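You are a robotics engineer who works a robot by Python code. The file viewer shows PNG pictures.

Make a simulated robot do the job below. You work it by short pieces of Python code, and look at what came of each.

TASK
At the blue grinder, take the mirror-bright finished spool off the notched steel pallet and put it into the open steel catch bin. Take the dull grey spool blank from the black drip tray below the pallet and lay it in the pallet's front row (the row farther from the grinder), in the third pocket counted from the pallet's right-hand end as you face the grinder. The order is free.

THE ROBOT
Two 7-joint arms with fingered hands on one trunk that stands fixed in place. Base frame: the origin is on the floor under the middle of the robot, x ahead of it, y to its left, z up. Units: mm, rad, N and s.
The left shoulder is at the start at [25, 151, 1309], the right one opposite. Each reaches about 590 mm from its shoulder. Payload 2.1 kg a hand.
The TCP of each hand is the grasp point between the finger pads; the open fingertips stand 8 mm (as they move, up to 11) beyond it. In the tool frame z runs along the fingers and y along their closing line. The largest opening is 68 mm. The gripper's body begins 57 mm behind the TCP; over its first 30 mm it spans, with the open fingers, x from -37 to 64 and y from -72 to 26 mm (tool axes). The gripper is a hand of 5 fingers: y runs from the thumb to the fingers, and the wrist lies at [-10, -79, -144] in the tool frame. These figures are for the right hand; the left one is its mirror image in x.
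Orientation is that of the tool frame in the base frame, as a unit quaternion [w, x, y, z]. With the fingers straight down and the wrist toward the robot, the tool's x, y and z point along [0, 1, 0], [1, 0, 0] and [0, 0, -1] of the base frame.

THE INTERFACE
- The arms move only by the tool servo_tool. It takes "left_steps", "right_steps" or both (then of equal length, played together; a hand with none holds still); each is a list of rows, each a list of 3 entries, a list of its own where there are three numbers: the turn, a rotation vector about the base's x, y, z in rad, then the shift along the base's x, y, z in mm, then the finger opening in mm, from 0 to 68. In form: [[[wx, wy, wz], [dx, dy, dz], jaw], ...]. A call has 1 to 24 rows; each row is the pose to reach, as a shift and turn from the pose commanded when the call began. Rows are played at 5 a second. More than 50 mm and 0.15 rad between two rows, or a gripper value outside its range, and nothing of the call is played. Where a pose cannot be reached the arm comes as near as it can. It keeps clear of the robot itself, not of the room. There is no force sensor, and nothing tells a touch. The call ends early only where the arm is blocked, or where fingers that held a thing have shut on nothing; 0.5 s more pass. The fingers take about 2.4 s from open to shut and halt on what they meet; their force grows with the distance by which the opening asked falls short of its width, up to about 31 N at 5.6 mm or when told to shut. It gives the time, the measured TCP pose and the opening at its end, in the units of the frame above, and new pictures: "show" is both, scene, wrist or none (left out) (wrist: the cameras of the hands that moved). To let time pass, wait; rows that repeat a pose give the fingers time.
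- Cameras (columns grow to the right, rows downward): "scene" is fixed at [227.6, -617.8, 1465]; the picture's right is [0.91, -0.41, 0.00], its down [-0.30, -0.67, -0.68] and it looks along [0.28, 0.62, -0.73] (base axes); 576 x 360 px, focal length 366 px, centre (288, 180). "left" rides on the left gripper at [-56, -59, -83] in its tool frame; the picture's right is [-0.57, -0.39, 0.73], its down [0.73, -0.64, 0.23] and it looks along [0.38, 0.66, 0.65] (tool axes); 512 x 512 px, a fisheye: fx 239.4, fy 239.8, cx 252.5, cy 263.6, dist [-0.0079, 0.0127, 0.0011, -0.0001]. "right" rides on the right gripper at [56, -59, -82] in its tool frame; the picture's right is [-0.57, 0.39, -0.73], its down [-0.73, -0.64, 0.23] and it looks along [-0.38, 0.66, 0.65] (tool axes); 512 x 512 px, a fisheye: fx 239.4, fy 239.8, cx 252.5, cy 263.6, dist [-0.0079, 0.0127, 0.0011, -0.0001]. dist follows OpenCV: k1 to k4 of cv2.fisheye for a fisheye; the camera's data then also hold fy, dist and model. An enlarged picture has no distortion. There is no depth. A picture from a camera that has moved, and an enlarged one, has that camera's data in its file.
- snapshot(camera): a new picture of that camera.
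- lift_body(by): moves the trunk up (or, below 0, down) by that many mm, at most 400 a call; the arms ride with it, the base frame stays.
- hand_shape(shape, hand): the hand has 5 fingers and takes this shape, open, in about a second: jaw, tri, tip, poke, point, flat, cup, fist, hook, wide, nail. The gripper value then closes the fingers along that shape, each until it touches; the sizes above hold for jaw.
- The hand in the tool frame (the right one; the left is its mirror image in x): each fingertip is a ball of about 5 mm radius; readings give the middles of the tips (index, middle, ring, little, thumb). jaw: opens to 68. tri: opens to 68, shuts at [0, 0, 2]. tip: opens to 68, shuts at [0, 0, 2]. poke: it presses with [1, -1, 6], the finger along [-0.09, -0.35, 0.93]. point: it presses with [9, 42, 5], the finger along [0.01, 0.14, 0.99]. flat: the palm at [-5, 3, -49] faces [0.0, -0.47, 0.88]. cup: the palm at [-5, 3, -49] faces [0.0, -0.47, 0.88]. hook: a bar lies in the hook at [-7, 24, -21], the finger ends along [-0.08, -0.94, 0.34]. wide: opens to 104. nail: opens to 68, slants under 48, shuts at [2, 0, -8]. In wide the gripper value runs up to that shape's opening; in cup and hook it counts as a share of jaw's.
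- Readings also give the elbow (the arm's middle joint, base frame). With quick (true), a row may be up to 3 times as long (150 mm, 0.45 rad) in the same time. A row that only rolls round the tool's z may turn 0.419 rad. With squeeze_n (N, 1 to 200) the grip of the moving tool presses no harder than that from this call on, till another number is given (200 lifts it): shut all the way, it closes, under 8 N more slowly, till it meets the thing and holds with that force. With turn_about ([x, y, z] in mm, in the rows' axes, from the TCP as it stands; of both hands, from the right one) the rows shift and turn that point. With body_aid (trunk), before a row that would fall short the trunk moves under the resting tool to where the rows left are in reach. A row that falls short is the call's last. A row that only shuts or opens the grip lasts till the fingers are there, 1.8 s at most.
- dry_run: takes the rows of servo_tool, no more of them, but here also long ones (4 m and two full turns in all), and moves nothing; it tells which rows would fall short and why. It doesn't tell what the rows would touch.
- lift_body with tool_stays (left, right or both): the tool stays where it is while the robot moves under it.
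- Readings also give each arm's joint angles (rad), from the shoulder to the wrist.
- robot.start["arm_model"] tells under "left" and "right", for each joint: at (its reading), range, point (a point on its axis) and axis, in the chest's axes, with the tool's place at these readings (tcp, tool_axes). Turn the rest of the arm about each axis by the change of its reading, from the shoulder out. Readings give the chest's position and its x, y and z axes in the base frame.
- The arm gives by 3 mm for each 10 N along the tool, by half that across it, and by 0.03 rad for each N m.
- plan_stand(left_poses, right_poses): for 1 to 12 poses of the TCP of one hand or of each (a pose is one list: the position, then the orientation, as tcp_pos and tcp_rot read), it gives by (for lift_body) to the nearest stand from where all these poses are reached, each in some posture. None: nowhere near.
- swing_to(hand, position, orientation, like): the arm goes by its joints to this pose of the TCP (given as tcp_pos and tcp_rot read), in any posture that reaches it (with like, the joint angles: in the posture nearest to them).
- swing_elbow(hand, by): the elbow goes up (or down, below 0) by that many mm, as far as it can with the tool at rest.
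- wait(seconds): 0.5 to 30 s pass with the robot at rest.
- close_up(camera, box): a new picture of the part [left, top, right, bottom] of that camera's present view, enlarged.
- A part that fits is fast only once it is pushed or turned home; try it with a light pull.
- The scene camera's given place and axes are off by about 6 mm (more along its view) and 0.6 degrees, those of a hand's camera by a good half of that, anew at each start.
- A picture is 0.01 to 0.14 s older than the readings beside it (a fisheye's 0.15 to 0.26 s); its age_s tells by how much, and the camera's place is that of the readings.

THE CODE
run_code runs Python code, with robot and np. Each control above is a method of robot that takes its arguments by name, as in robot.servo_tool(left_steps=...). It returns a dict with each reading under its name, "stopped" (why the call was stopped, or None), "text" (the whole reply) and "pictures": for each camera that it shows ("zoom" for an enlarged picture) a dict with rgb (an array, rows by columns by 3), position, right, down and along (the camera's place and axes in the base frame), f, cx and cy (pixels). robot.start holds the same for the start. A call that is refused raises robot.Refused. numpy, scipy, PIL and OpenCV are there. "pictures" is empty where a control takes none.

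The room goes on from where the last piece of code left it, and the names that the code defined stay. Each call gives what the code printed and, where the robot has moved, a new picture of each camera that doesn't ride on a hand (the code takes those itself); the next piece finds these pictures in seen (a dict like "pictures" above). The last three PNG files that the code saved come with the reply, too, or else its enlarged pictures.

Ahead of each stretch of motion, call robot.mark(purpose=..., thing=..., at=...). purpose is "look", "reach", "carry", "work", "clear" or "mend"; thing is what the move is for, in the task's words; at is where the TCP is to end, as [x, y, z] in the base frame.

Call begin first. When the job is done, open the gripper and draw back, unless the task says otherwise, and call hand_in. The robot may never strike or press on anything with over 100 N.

Request:
begin()

```text
The code runs in /workdir/runs/start0.
time_s: 0.0
left_tcp_pos: [253.5, 16.8, 1030.0]
left_tcp_rot: [-0.001, 0.707, 0.707, 0.0]
left_grip_width: 67.8
left_shape: jaw
left_fingertips: [[-4.2, 38.2, 1.5], [7.3, 38.6, 3.2], [17.4, 39.4, 0.0], [28.2, 36.3, -12.6], [0.1, -39.3, 1.0]]
left_joint angles: [0.099, 0.194, -0.829, 2.206, -0.295, -1.674, 0.775]
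left_elbow: [59.2, 174.4, 1091.0]
right_tcp_pos: [219.5, -232.0, 1058.8]
right_tcp_rot: [-0.001, 0.706, 0.708, 0.0]
right_grip_width: 67.6
right_shape: jaw
right_fingertips: [[3.5, 38.1, 2.2], [-6.8, 39.7, 2.9], [-17.7, 38.4, -0.1], [-27.8, 36.6, -12.2], [-0.8, -38.4, 1.4]]
right_joint angles: [-0.623, 0.714, 0.365, 2.513, 0.572, -1.243, 0.401]
right_elbow: [-54.5, -300.6, 1167.4]
trunk travel left (down, up): [-548.0, 356.0]
chest position: [7.4, -0.6, 1308.9]
chest axes: [[0.9997, 0.0, -0.024], [0.0, 1.0, 0.0012], [0.024, -0.0012, 0.9997]]
at 0 s; pictures: scene
```

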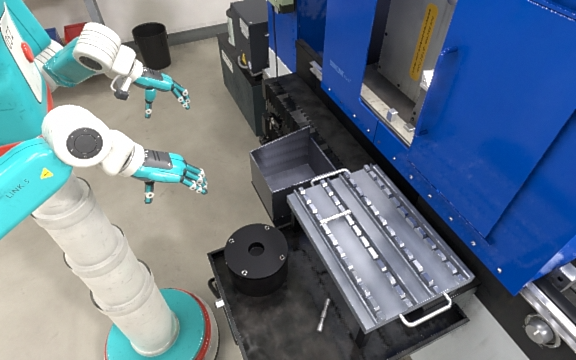

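```python
from PIL import Image
import cv2
print(robot.start.keys())
print(robot.start['arm_model'])
p=robot.start['pictures']['scene']
print({k:v for k,v in p.items() if k!='rgb'})
def save(p,name,s=1):
    im=Image.fromarray(p['rgb'])
    if s!=1: im=im.resize((int(im.width*s),int(im.height*s)),Image.LANCZOS)
    im.save(name)
save(p,'scene.png',2.5)
z1=robot.close_up(camera='scene',box=[270,150,490,340])['pictures']['zoom']
print(z1['rgb'].shape,{k:v for k,v in z1.items() if k!='rgb'})
save(z1,'z1.png')
z2=robot.close_up(camera='scene',box=[190,200,400,360])['pictures']['zoom']
save(z2,'z2.png')
```

```text
dict_keys(['stopped', 'text', 'time_s', 'left_tcp_pos', 'left_tcp_rot', 'left_grip_width', 'left_shape', 'left_fingertips', 'left_joint angles', 'left_elbow', 'right_tcp_pos', 'right_tcp_rot', 'right_grip_width', 'right_shape', 'right_fingertips', 'right_joint angles', 'right_elbow', 'trunk travel left (down, up)', 'chest position', 'chest axes', 'pictures', 'arm_model'])
{'left': {'at': [0.09896, 0.19321, -0.82955, 2.20697, -0.29444, -1.6729, 0.77545], 'range': [[-1.15192, 2.96706], [-0.40143, 2.56563], [-2.56563, 2.56563], [0.03491, 2.51327], [-2.86234, 2.86234], [-2.00713, 2.00713], [-3.00197, 3.00197]], 'point': [[17.9, 93.3, 0.1], [17.9, 152.5, 0.0], [24.3, 165.0, -64.0], [56.8, 175.8, -215.1], [101.0, 123.9, -202.5], [168.6, 28.5, -130.9], [202.7, 28.4, -174.0]], 'axis': [[0.0, -1.0, 0.0012], [0.9949, 0.0001, 0.1004], [-0.0986, -0.1907, 0.9767], [-0.7209, -0.6629, -0.2022], [-0.4932, 0.6957, -0.5222], [-0.5487, -0.7146, -0.4339], [-0.6212, 0.0011, 0.7836]], 'slides': [False, False, False, False, False, False, False], 'tcp': [251.3, 18.4, -272.7], 'tool_axes': [[0.0001, 1.0, -0.0014], [0.9997, -0.0001, 0.0245], [0.0245, -0.0014, -0.9997]]}, 'right': {'at': [-0.62378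, 0.71367, 0.36512, 2.51327, 0.5716, -1.24285, 0.40073], 'range': [[-1.15192, 2.96706], [-0.40143, 2.56563], [-2.56563, 2.56563], [0.03491, 2.51327], [-2.86234, 2.86234], [-2.00713, 2.00713], [-3.00197, 3.00197]], 'point': [[17.9, -90.1, 0.3], [17.9, -149.2, 0.4], [-11.0, -192.2, -39.8], [-55.7, -299.2, -142.6], [13.1, -290.6, -140.4], [134.1, -239.7, -100.9], [168.2, -239.7, -144.0]], 'axis': [[0.0, -1.0, 0.0012], [-0.8126, 0.0007, 0.5828], [-0.4406, -0.6554, -0.6135], [0.0662, -0.7052, 0.7059], [0.8827, 0.3713, 0.2882], [0.3075, -0.9198, 0.2436], [0.6209, -0.0001, -0.7839]], 'slides': [False, False, False, False, False, False, False], 'tcp': [216.7, -229.9, -242.8], 'tool_axes': [[-0.0019, 1.0, -0.0016], [0.9997, 0.0019, 0.0241], [0.0241, -0.0015, -0.9997]]}}
{'position': array([ 227.6, -617.8, 1465. ]), 'right': array([ 0.9125, -0.4092,  0.    ]), 'down': array([-0.3003, -0.6696, -0.6793]), 'along': array([ 0.278 ,  0.6198, -0.7339]), 'f': 365.7, 'cx': 288.0, 'cy': 180.0, 'age_s': 0.045}
(360, 576, 3) {'position': array([ 227.6, -617.8, 1465. ]), 'right': array([ 0.9125, -0.4092,  0.    ]), 'down': array([-0.3003, -0.6696, -0.6793]), 'along': array([ 0.278 ,  0.6198, -0.7339]), 'f': 693.0, 'cx': 113.7, 'cy': 56.8, 'age_s': 0.045}
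at 0 s; pictures: scene.png, z1.png, z2.png
```

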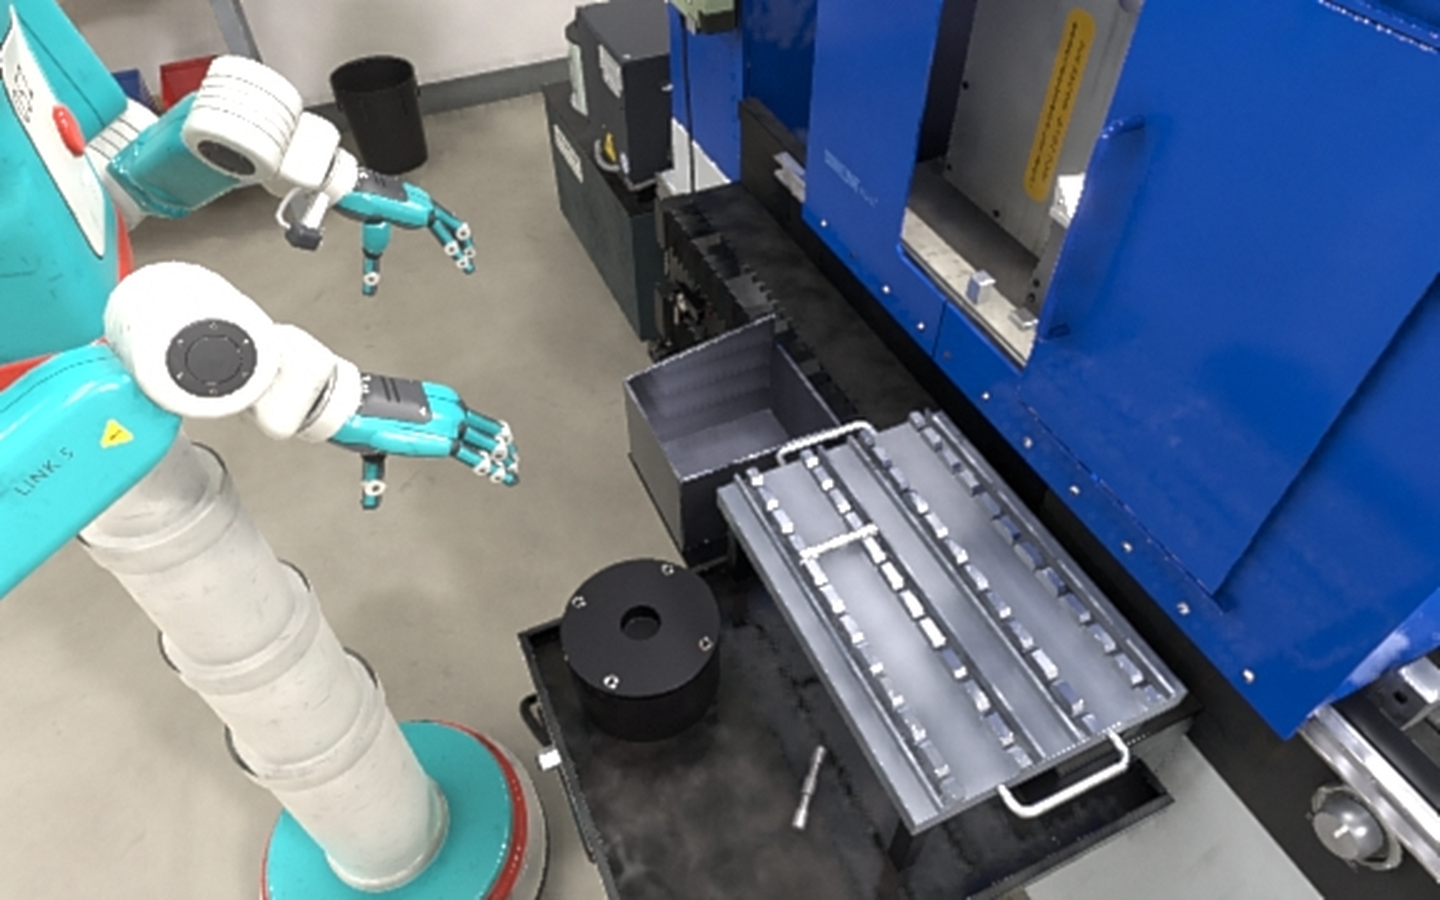

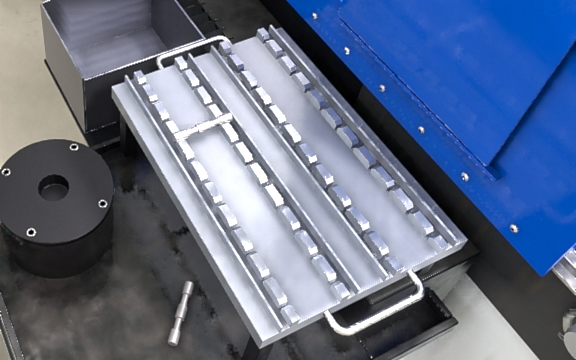

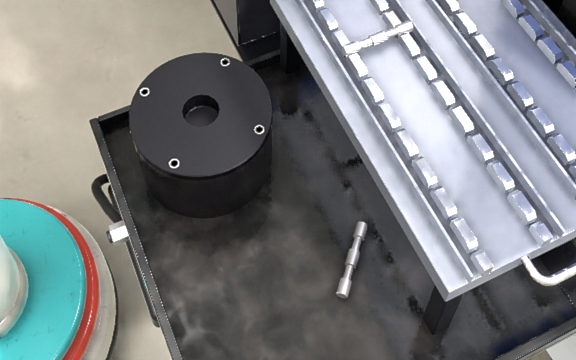

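```python
def zoom(cam,box,name=None,s=2):
    z=robot.close_up(camera=cam,box=box)['pictures']['zoom']
    if name: save(z,name,s)
    return z
zA=zoom('scene',[280,175,376,235],'zA.png',2.5)
zB=zoom('scene',[330,265,426,335],'zB.png',2.5)
zC=zoom('scene',[305,220,401,280],'zC.png',2.5)
for z in (zA,zB,zC): print(z['f'],z['cx'],z['cy'])
```

```text
2194.4 48.0 30.0
1880.9 -174.9 -437.1
2194.4 -102.0 -240.0
at 0 s; pictures: zA.png, zB.png, zC.png
```

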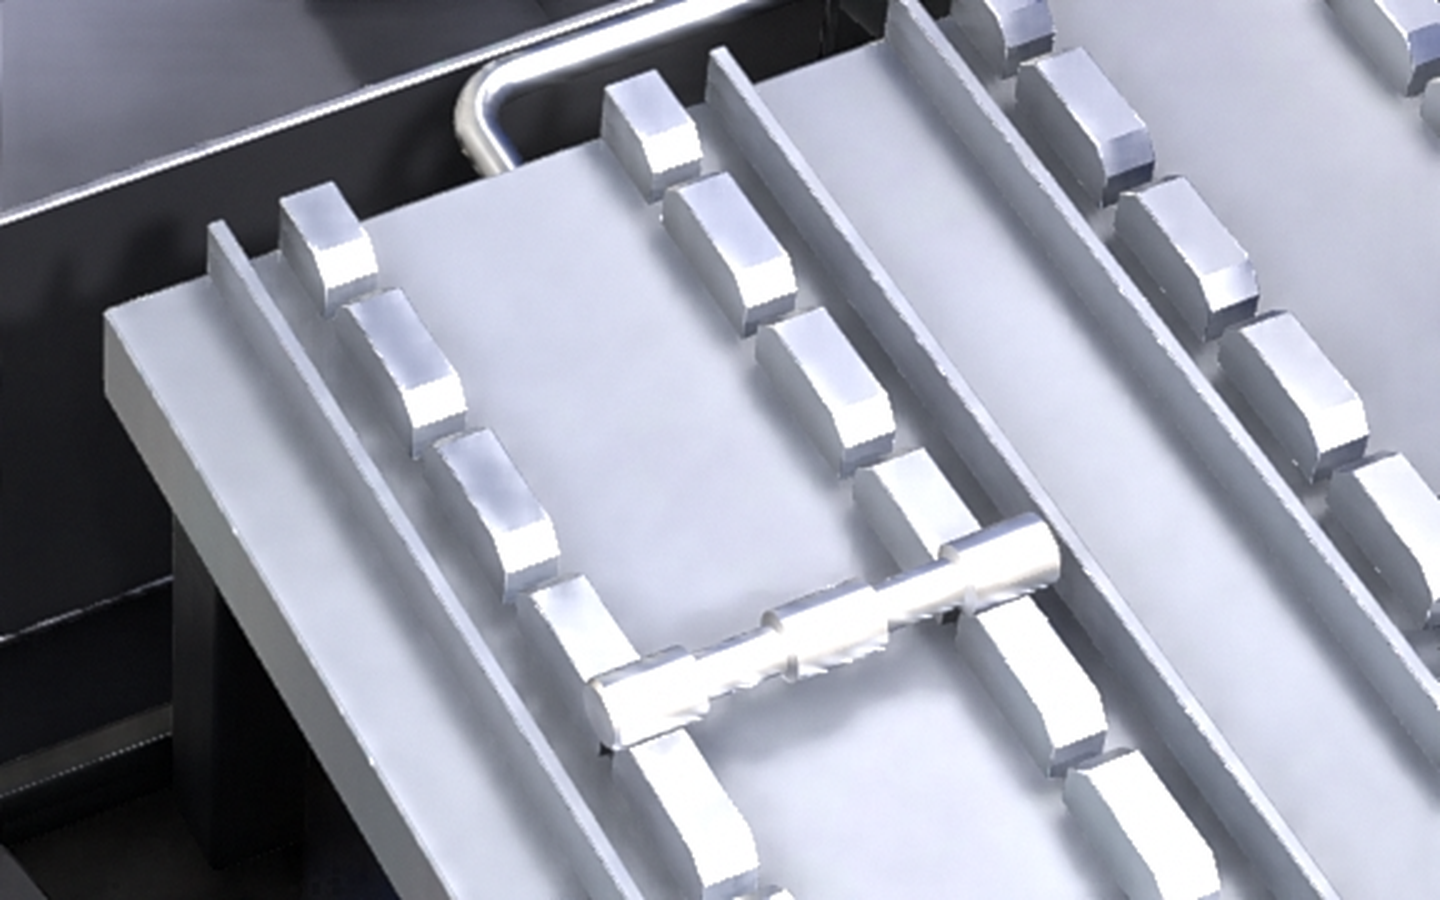

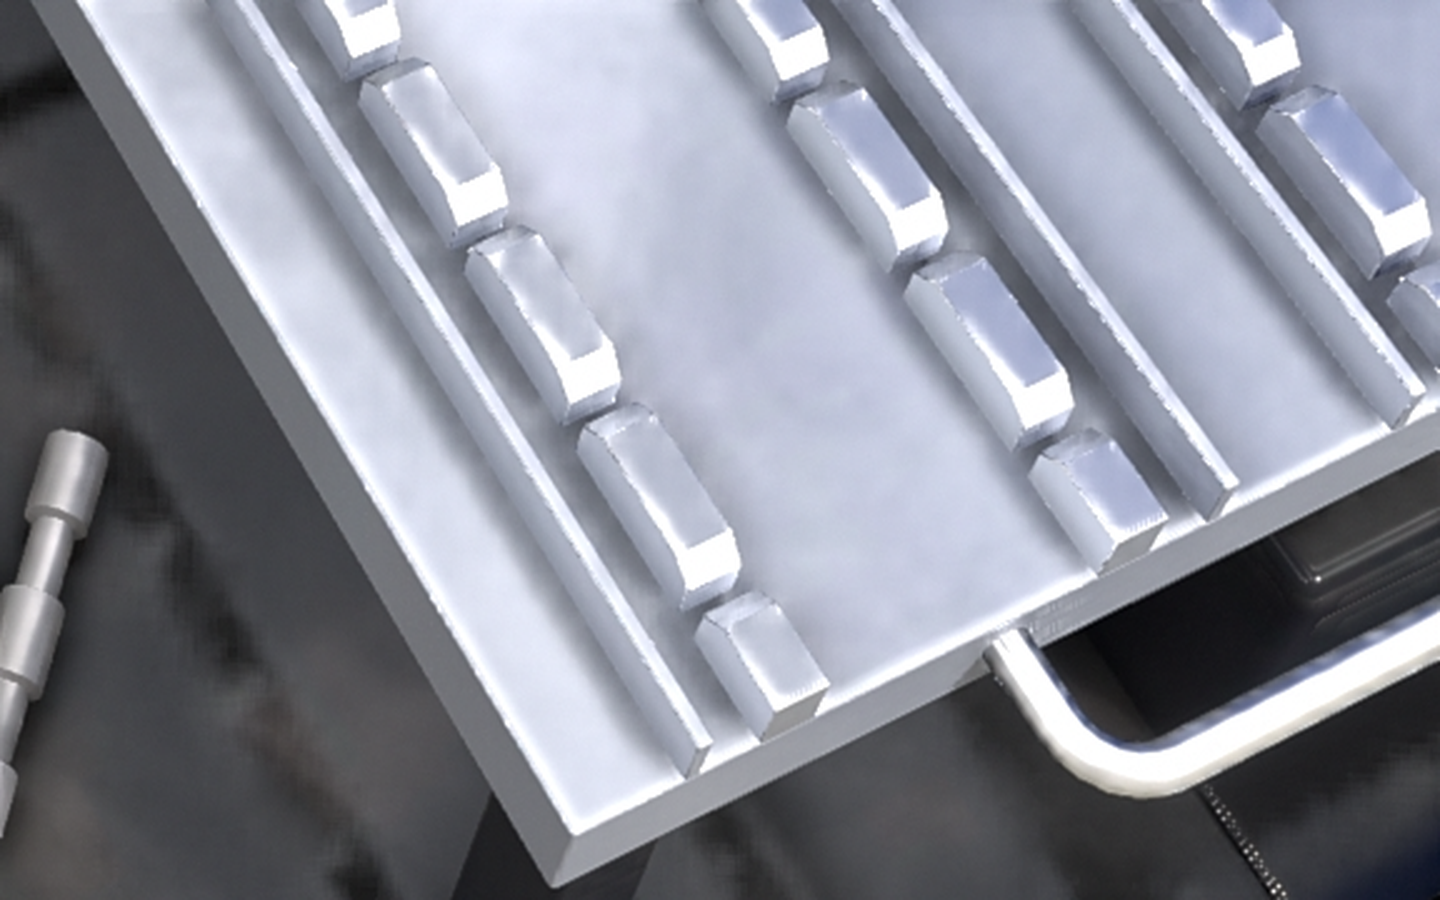

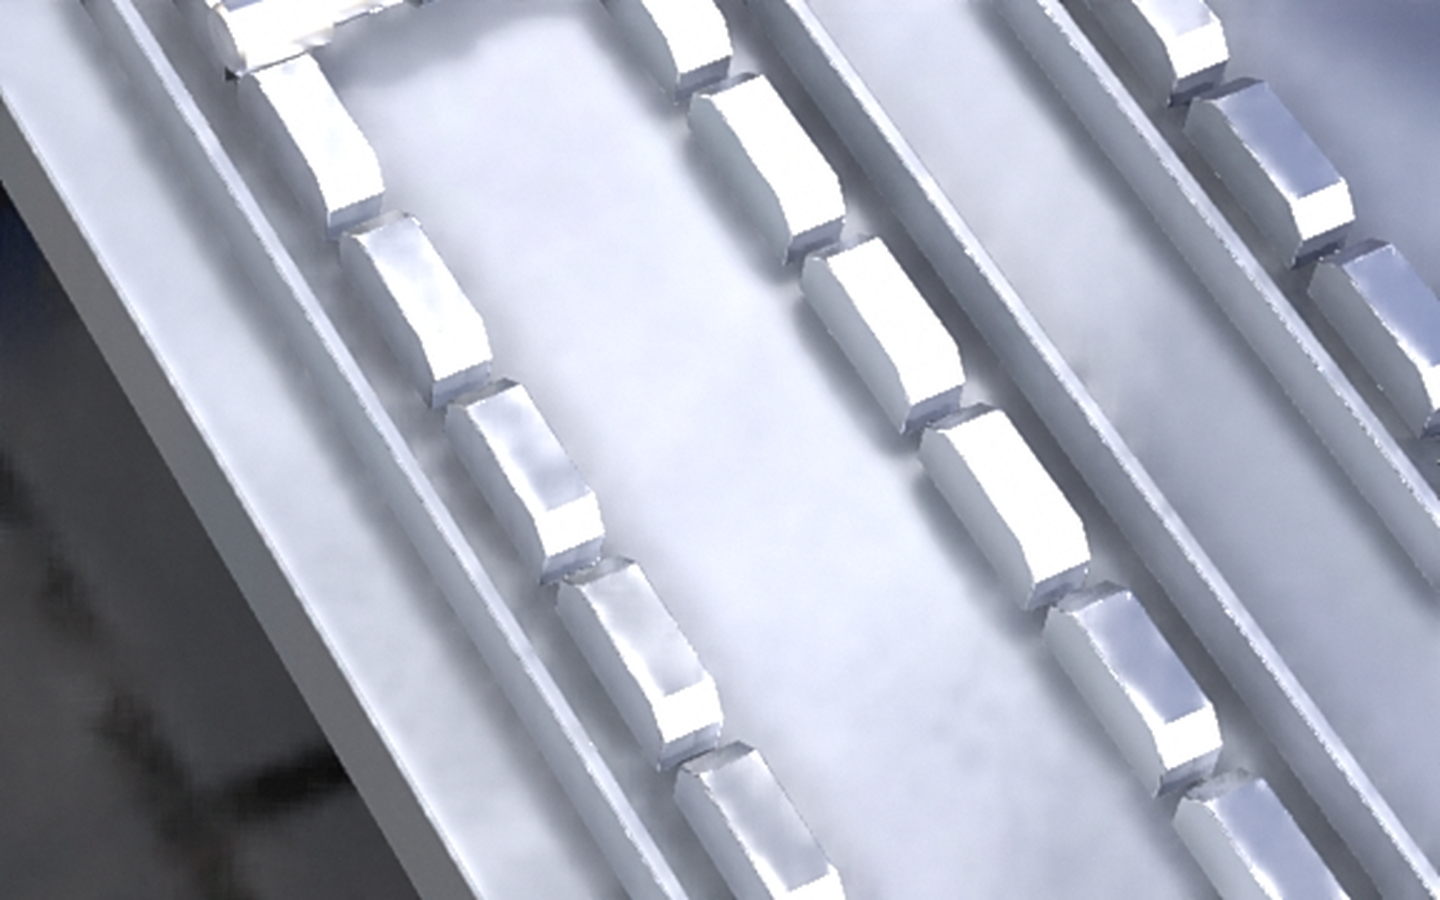

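```python
L0=robot.snapshot(camera='left')['pictures']['left']
R0=robot.snapshot(camera='right')['pictures']['right']
for p in (L0,R0): print({k:v for k,v in p.items() if k!='rgb'})
save(L0,'L0.png',2);save(R0,'R0.png',2)
zD=zoom('scene',[280,285,376,345],'zD.png',2.5)
```

```text
{'position': array([ 195. ,  -38.6, 1112. ]), 'right': array([-0.3895, -0.5644, -0.7278]), 'down': array([-0.6386,  0.735 , -0.2282]), 'along': array([ 0.6637,  0.3759, -0.6467]), 'f': 239.4, 'cx': 252.5, 'cy': 263.6, 'fy': 239.8, 'dist': array([-0.0079,  0.0127,  0.0011, -0.0001]), 'model': 'fisheye', 'age_s': 0.2}
{'position': array([ 161.9, -177.7, 1141.7]), 'right': array([ 0.3899, -0.5643,  0.7277]), 'down': array([-0.6377, -0.7356, -0.2288]), 'along': array([ 0.6644, -0.3748, -0.6466]), 'f': 239.4, 'cx': 252.5, 'cy': 263.6, 'fy': 239.8, 'dist': array([-0.0079,  0.0127,  0.0011, -0.0001]), 'model': 'fisheye', 'age_s': 0.206}
at 0 s; pictures: L0.png, R0.png, zD.png
```

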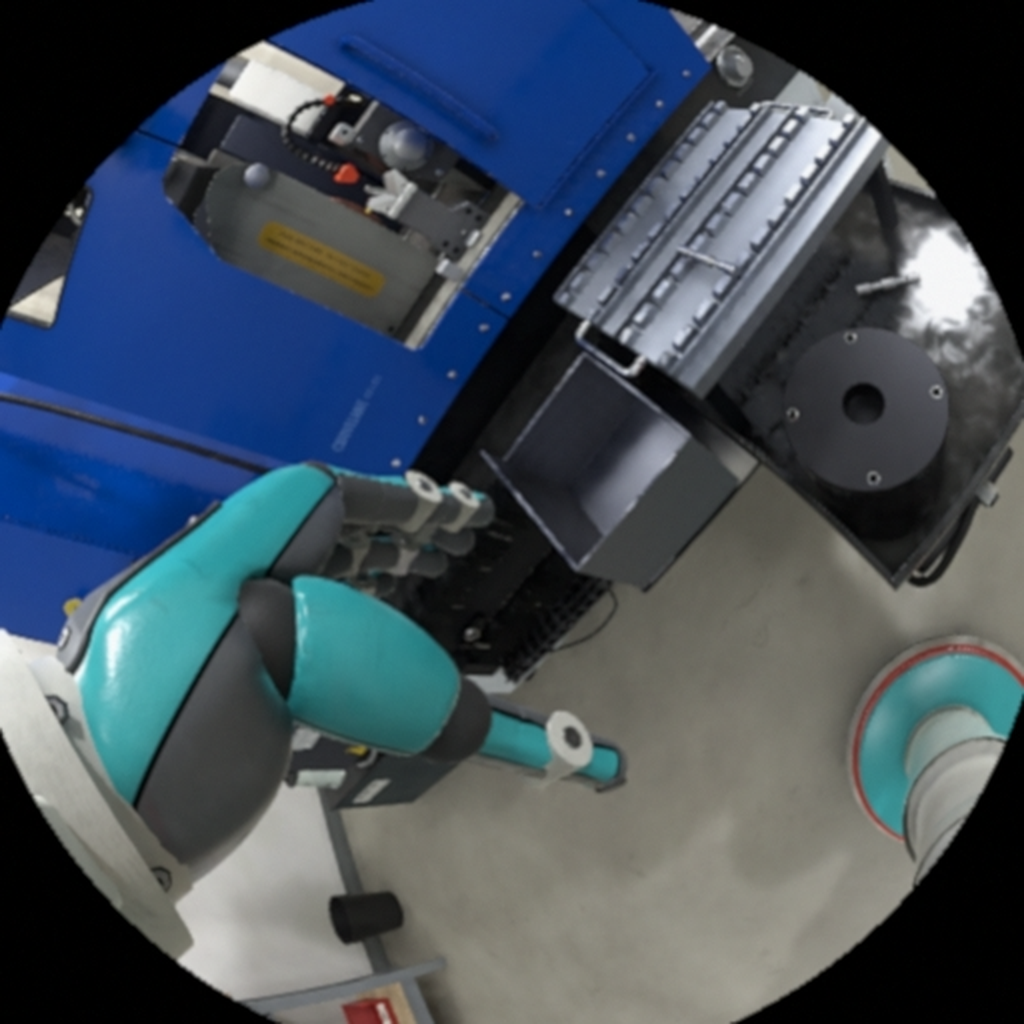

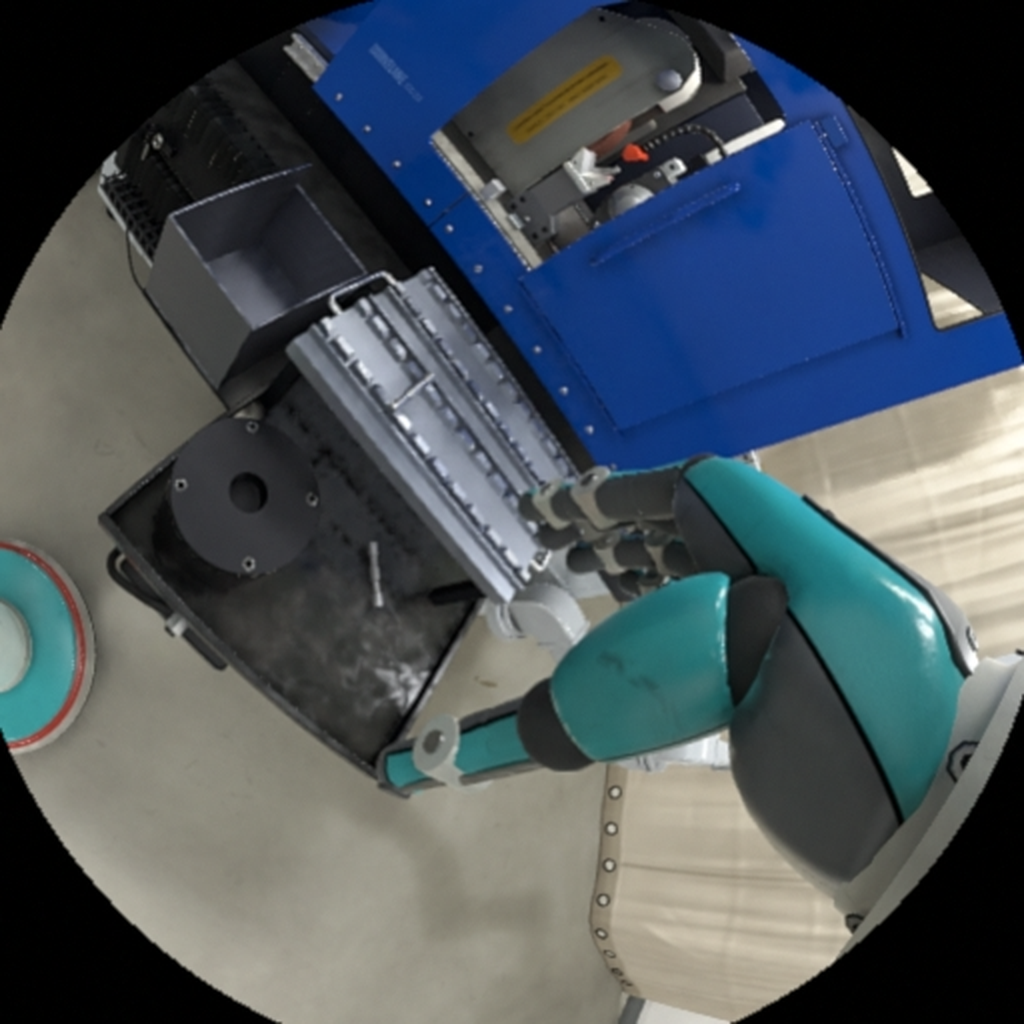

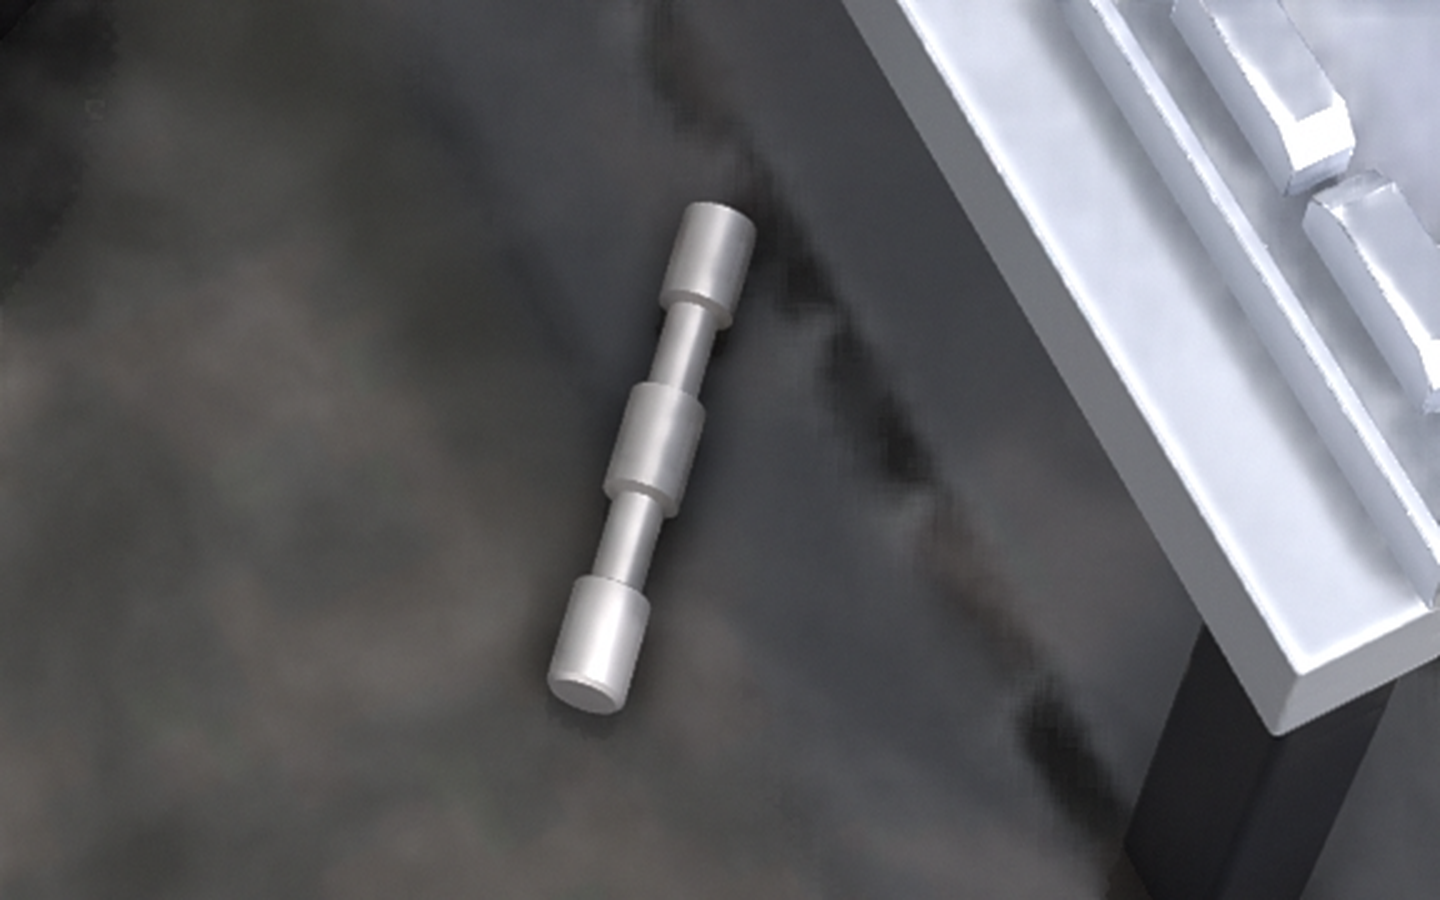

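```python
rA=zoom('right',[135,125,235,225],'rA.png',2.5)
rB=zoom('right',[170,225,280,335],'rB.png',2.5)
rC=zoom('right',[60,70,200,210],'rC.png',2.5)
for z in (rA,rB,rC): print(z['rgb'].shape,{k:v for k,v in z.items() if k!='rgb'})
```

```text
(512, 512, 3) {'position': array([ 161.9, -177.7, 1141.7]), 'right': array([ 0.3899, -0.5643,  0.7277]), 'down': array([-0.6377, -0.7356, -0.2288]), 'along': array([ 0.6644, -0.3748, -0.6466]), 'f': 914.8, 'cx': 570.2, 'cy': 660.4, 'age_s': 0.206}
(512, 512, 3) {'position': array([ 161.9, -177.7, 1141.7]), 'right': array([ 0.3899, -0.5643,  0.7277]), 'down': array([-0.6377, -0.7356, -0.2288]), 'along': array([ 0.6644, -0.3748, -0.6466]), 'f': 1044.9, 'cx': 387.5, 'cy': 176.8, 'age_s': 0.206}
(512, 512, 3) {'position': array([ 161.9, -177.7, 1141.7]), 'right': array([ 0.3899, -0.5643,  0.7277]), 'down': array([-0.6377, -0.7356, -0.2288]), 'along': array([ 0.6644, -0.3748, -0.6466]), 'f': 267.0, 'cx': 572.4, 'cy': 572.4, 'age_s': 0.206}
at 0 s; pictures: rA.png, rB.png, rC.png
```

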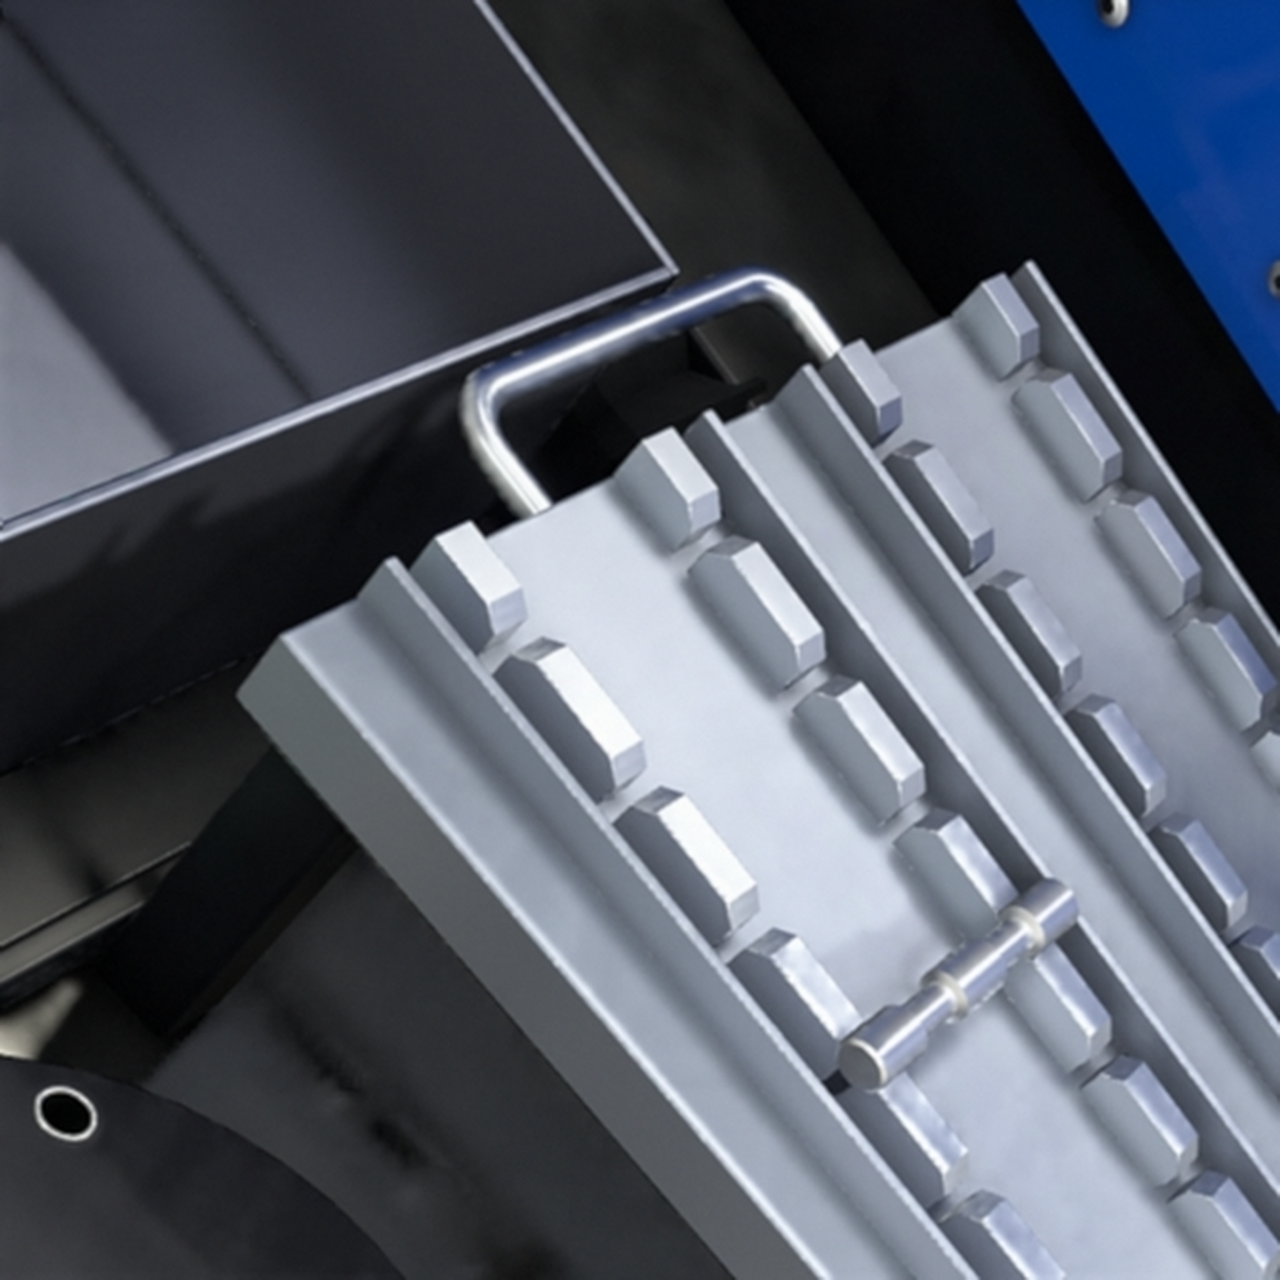

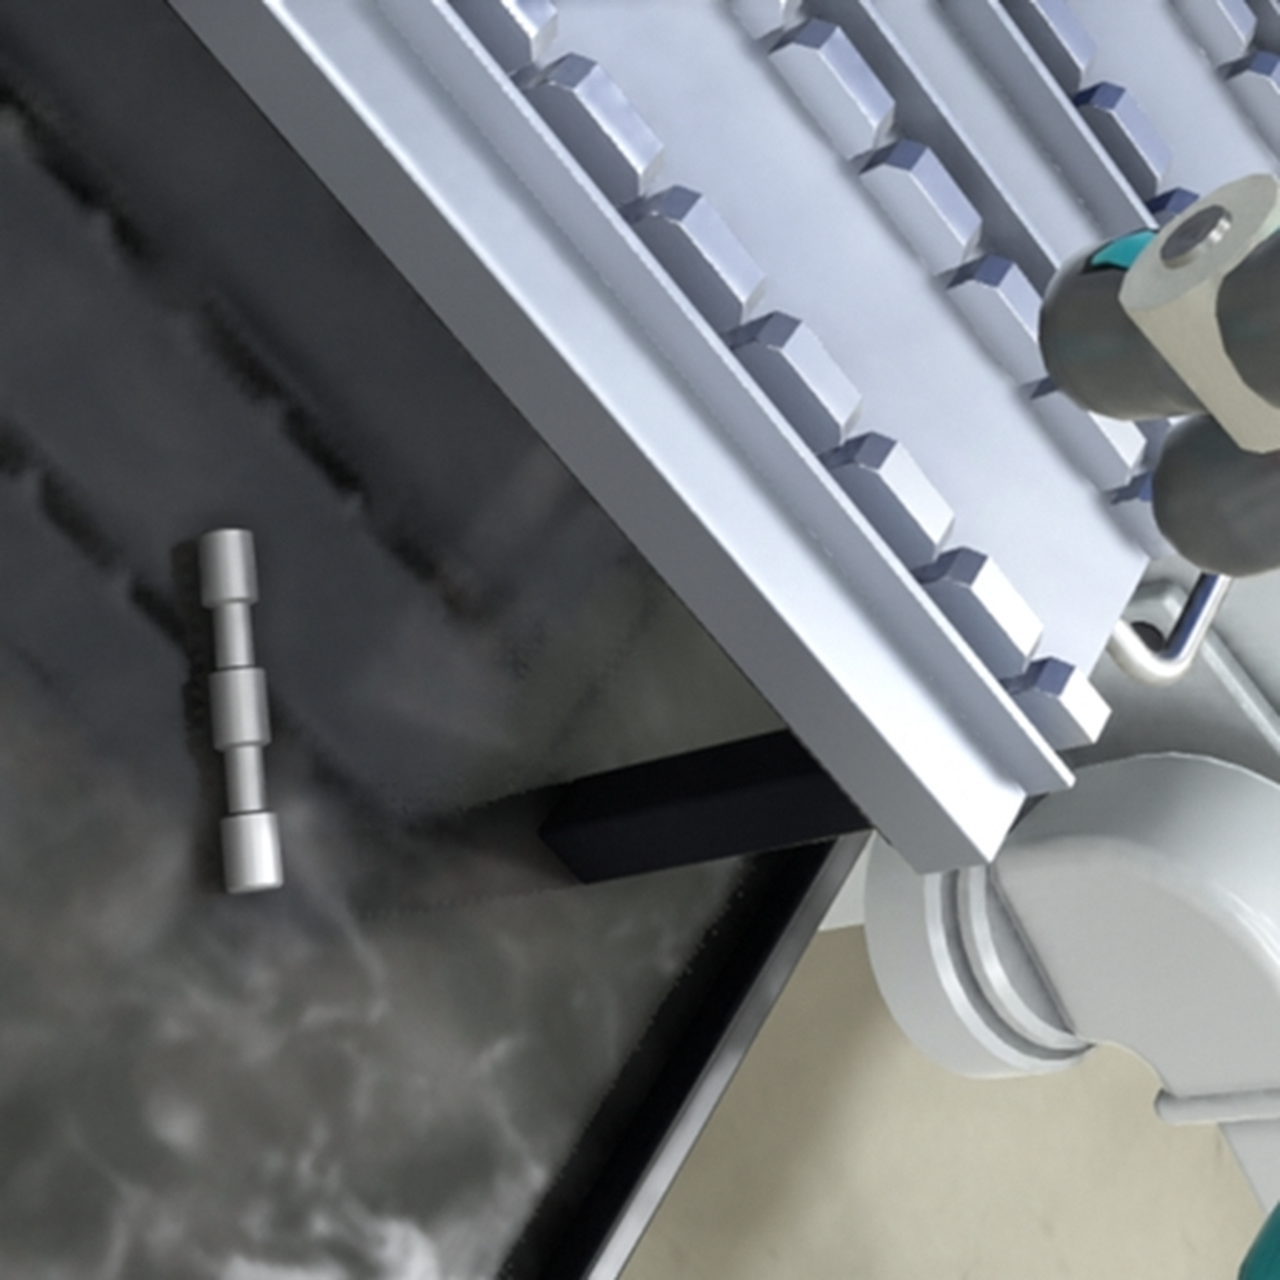

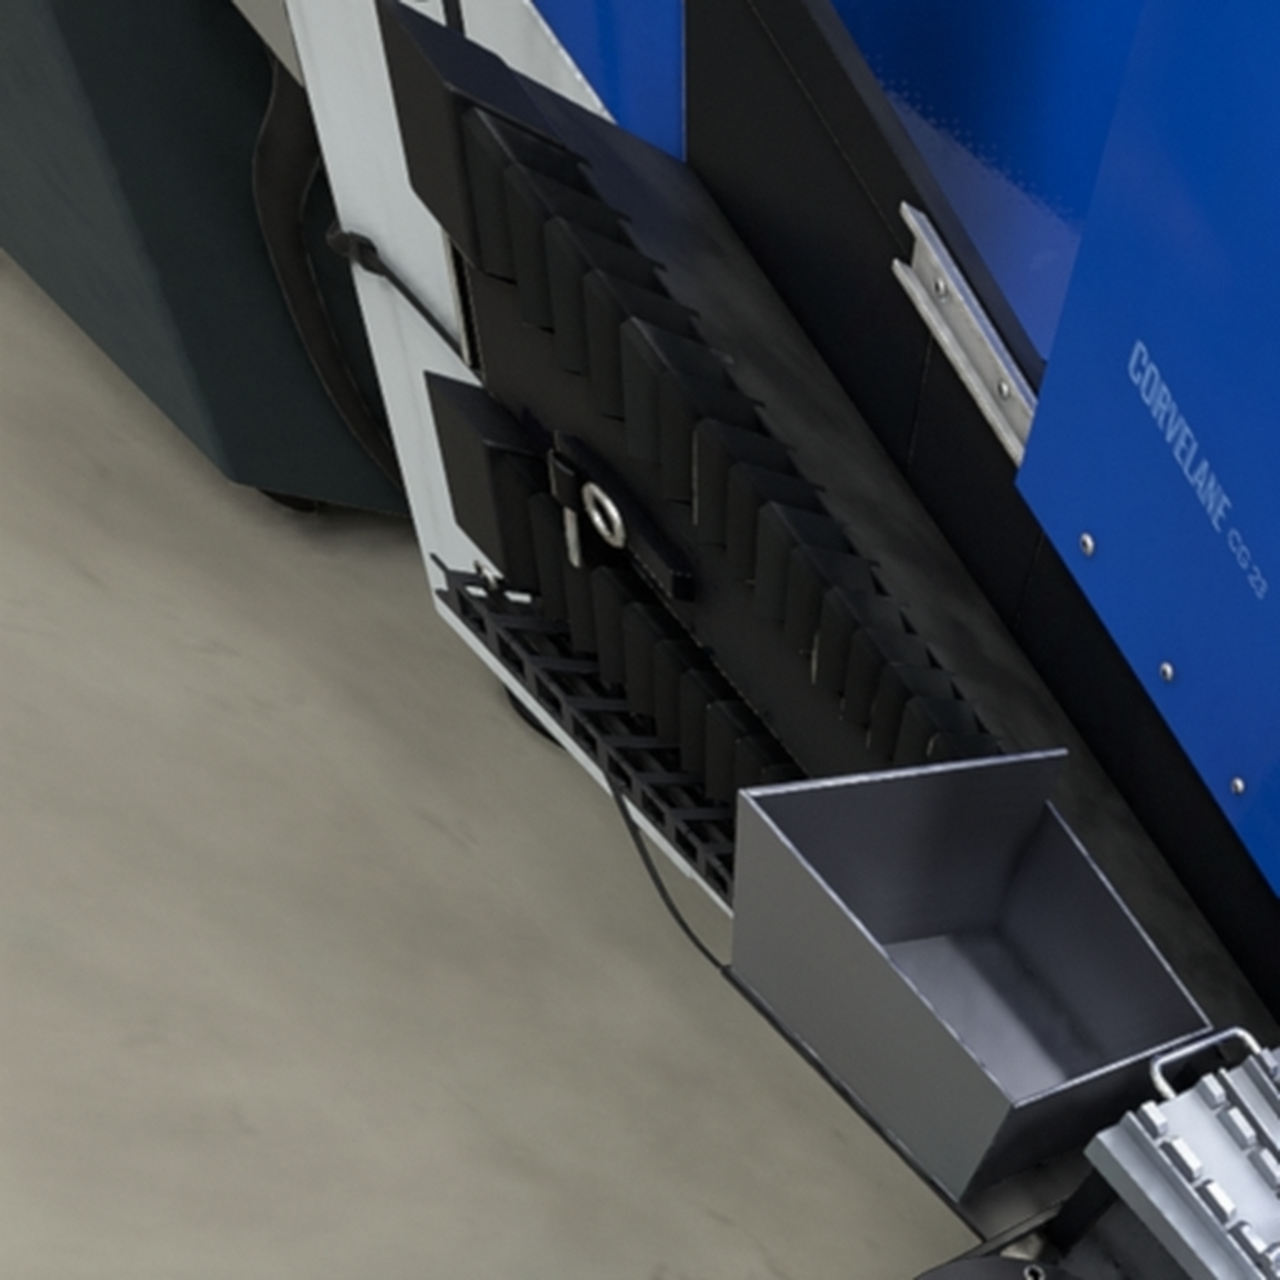

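```python
lA=zoom('left',[280,105,380,205],'lA.png',2.5)
lB=zoom('left',[360,45,470,155],'lB.png',2.5)
lC=zoom('left',[235,160,385,310],'lC.png',2.5)
for z in (lA,lB,lC): print(z['rgb'].shape,{k:v for k,v in z.items() if k!='rgb'})
```

```text
(512, 512, 3) {'position': array([ 195. ,  -38.6, 1112. ]), 'right': array([-0.3895, -0.5644, -0.7278]), 'down': array([-0.6386,  0.735 , -0.2282]), 'along': array([ 0.6637,  0.3759, -0.6467]), 'f': 809.3, 'cx': -79.6, 'cy': 714.4, 'age_s': 0.2}
(512, 512, 3) {'position': array([ 195. ,  -38.6, 1112. ]), 'right': array([-0.3895, -0.5644, -0.7278]), 'down': array([-0.6386,  0.735 , -0.2282]), 'along': array([ 0.6637,  0.3759, -0.6467]), 'f': 315.6, 'cx': -165.0, 'cy': 676.6, 'age_s': 0.2}
(512, 512, 3) {'position': array([ 195. ,  -38.6, 1112. ]), 'right': array([-0.3895, -0.5644, -0.7278]), 'down': array([-0.6386,  0.735 , -0.2282]), 'along': array([ 0.6637,  0.3759, -0.6467]), 'f': 686.5, 'cx': 53.6, 'cy': 359.4, 'age_s': 0.2}
at 0 s; pictures: lA.png, lB.png, lC.png
```

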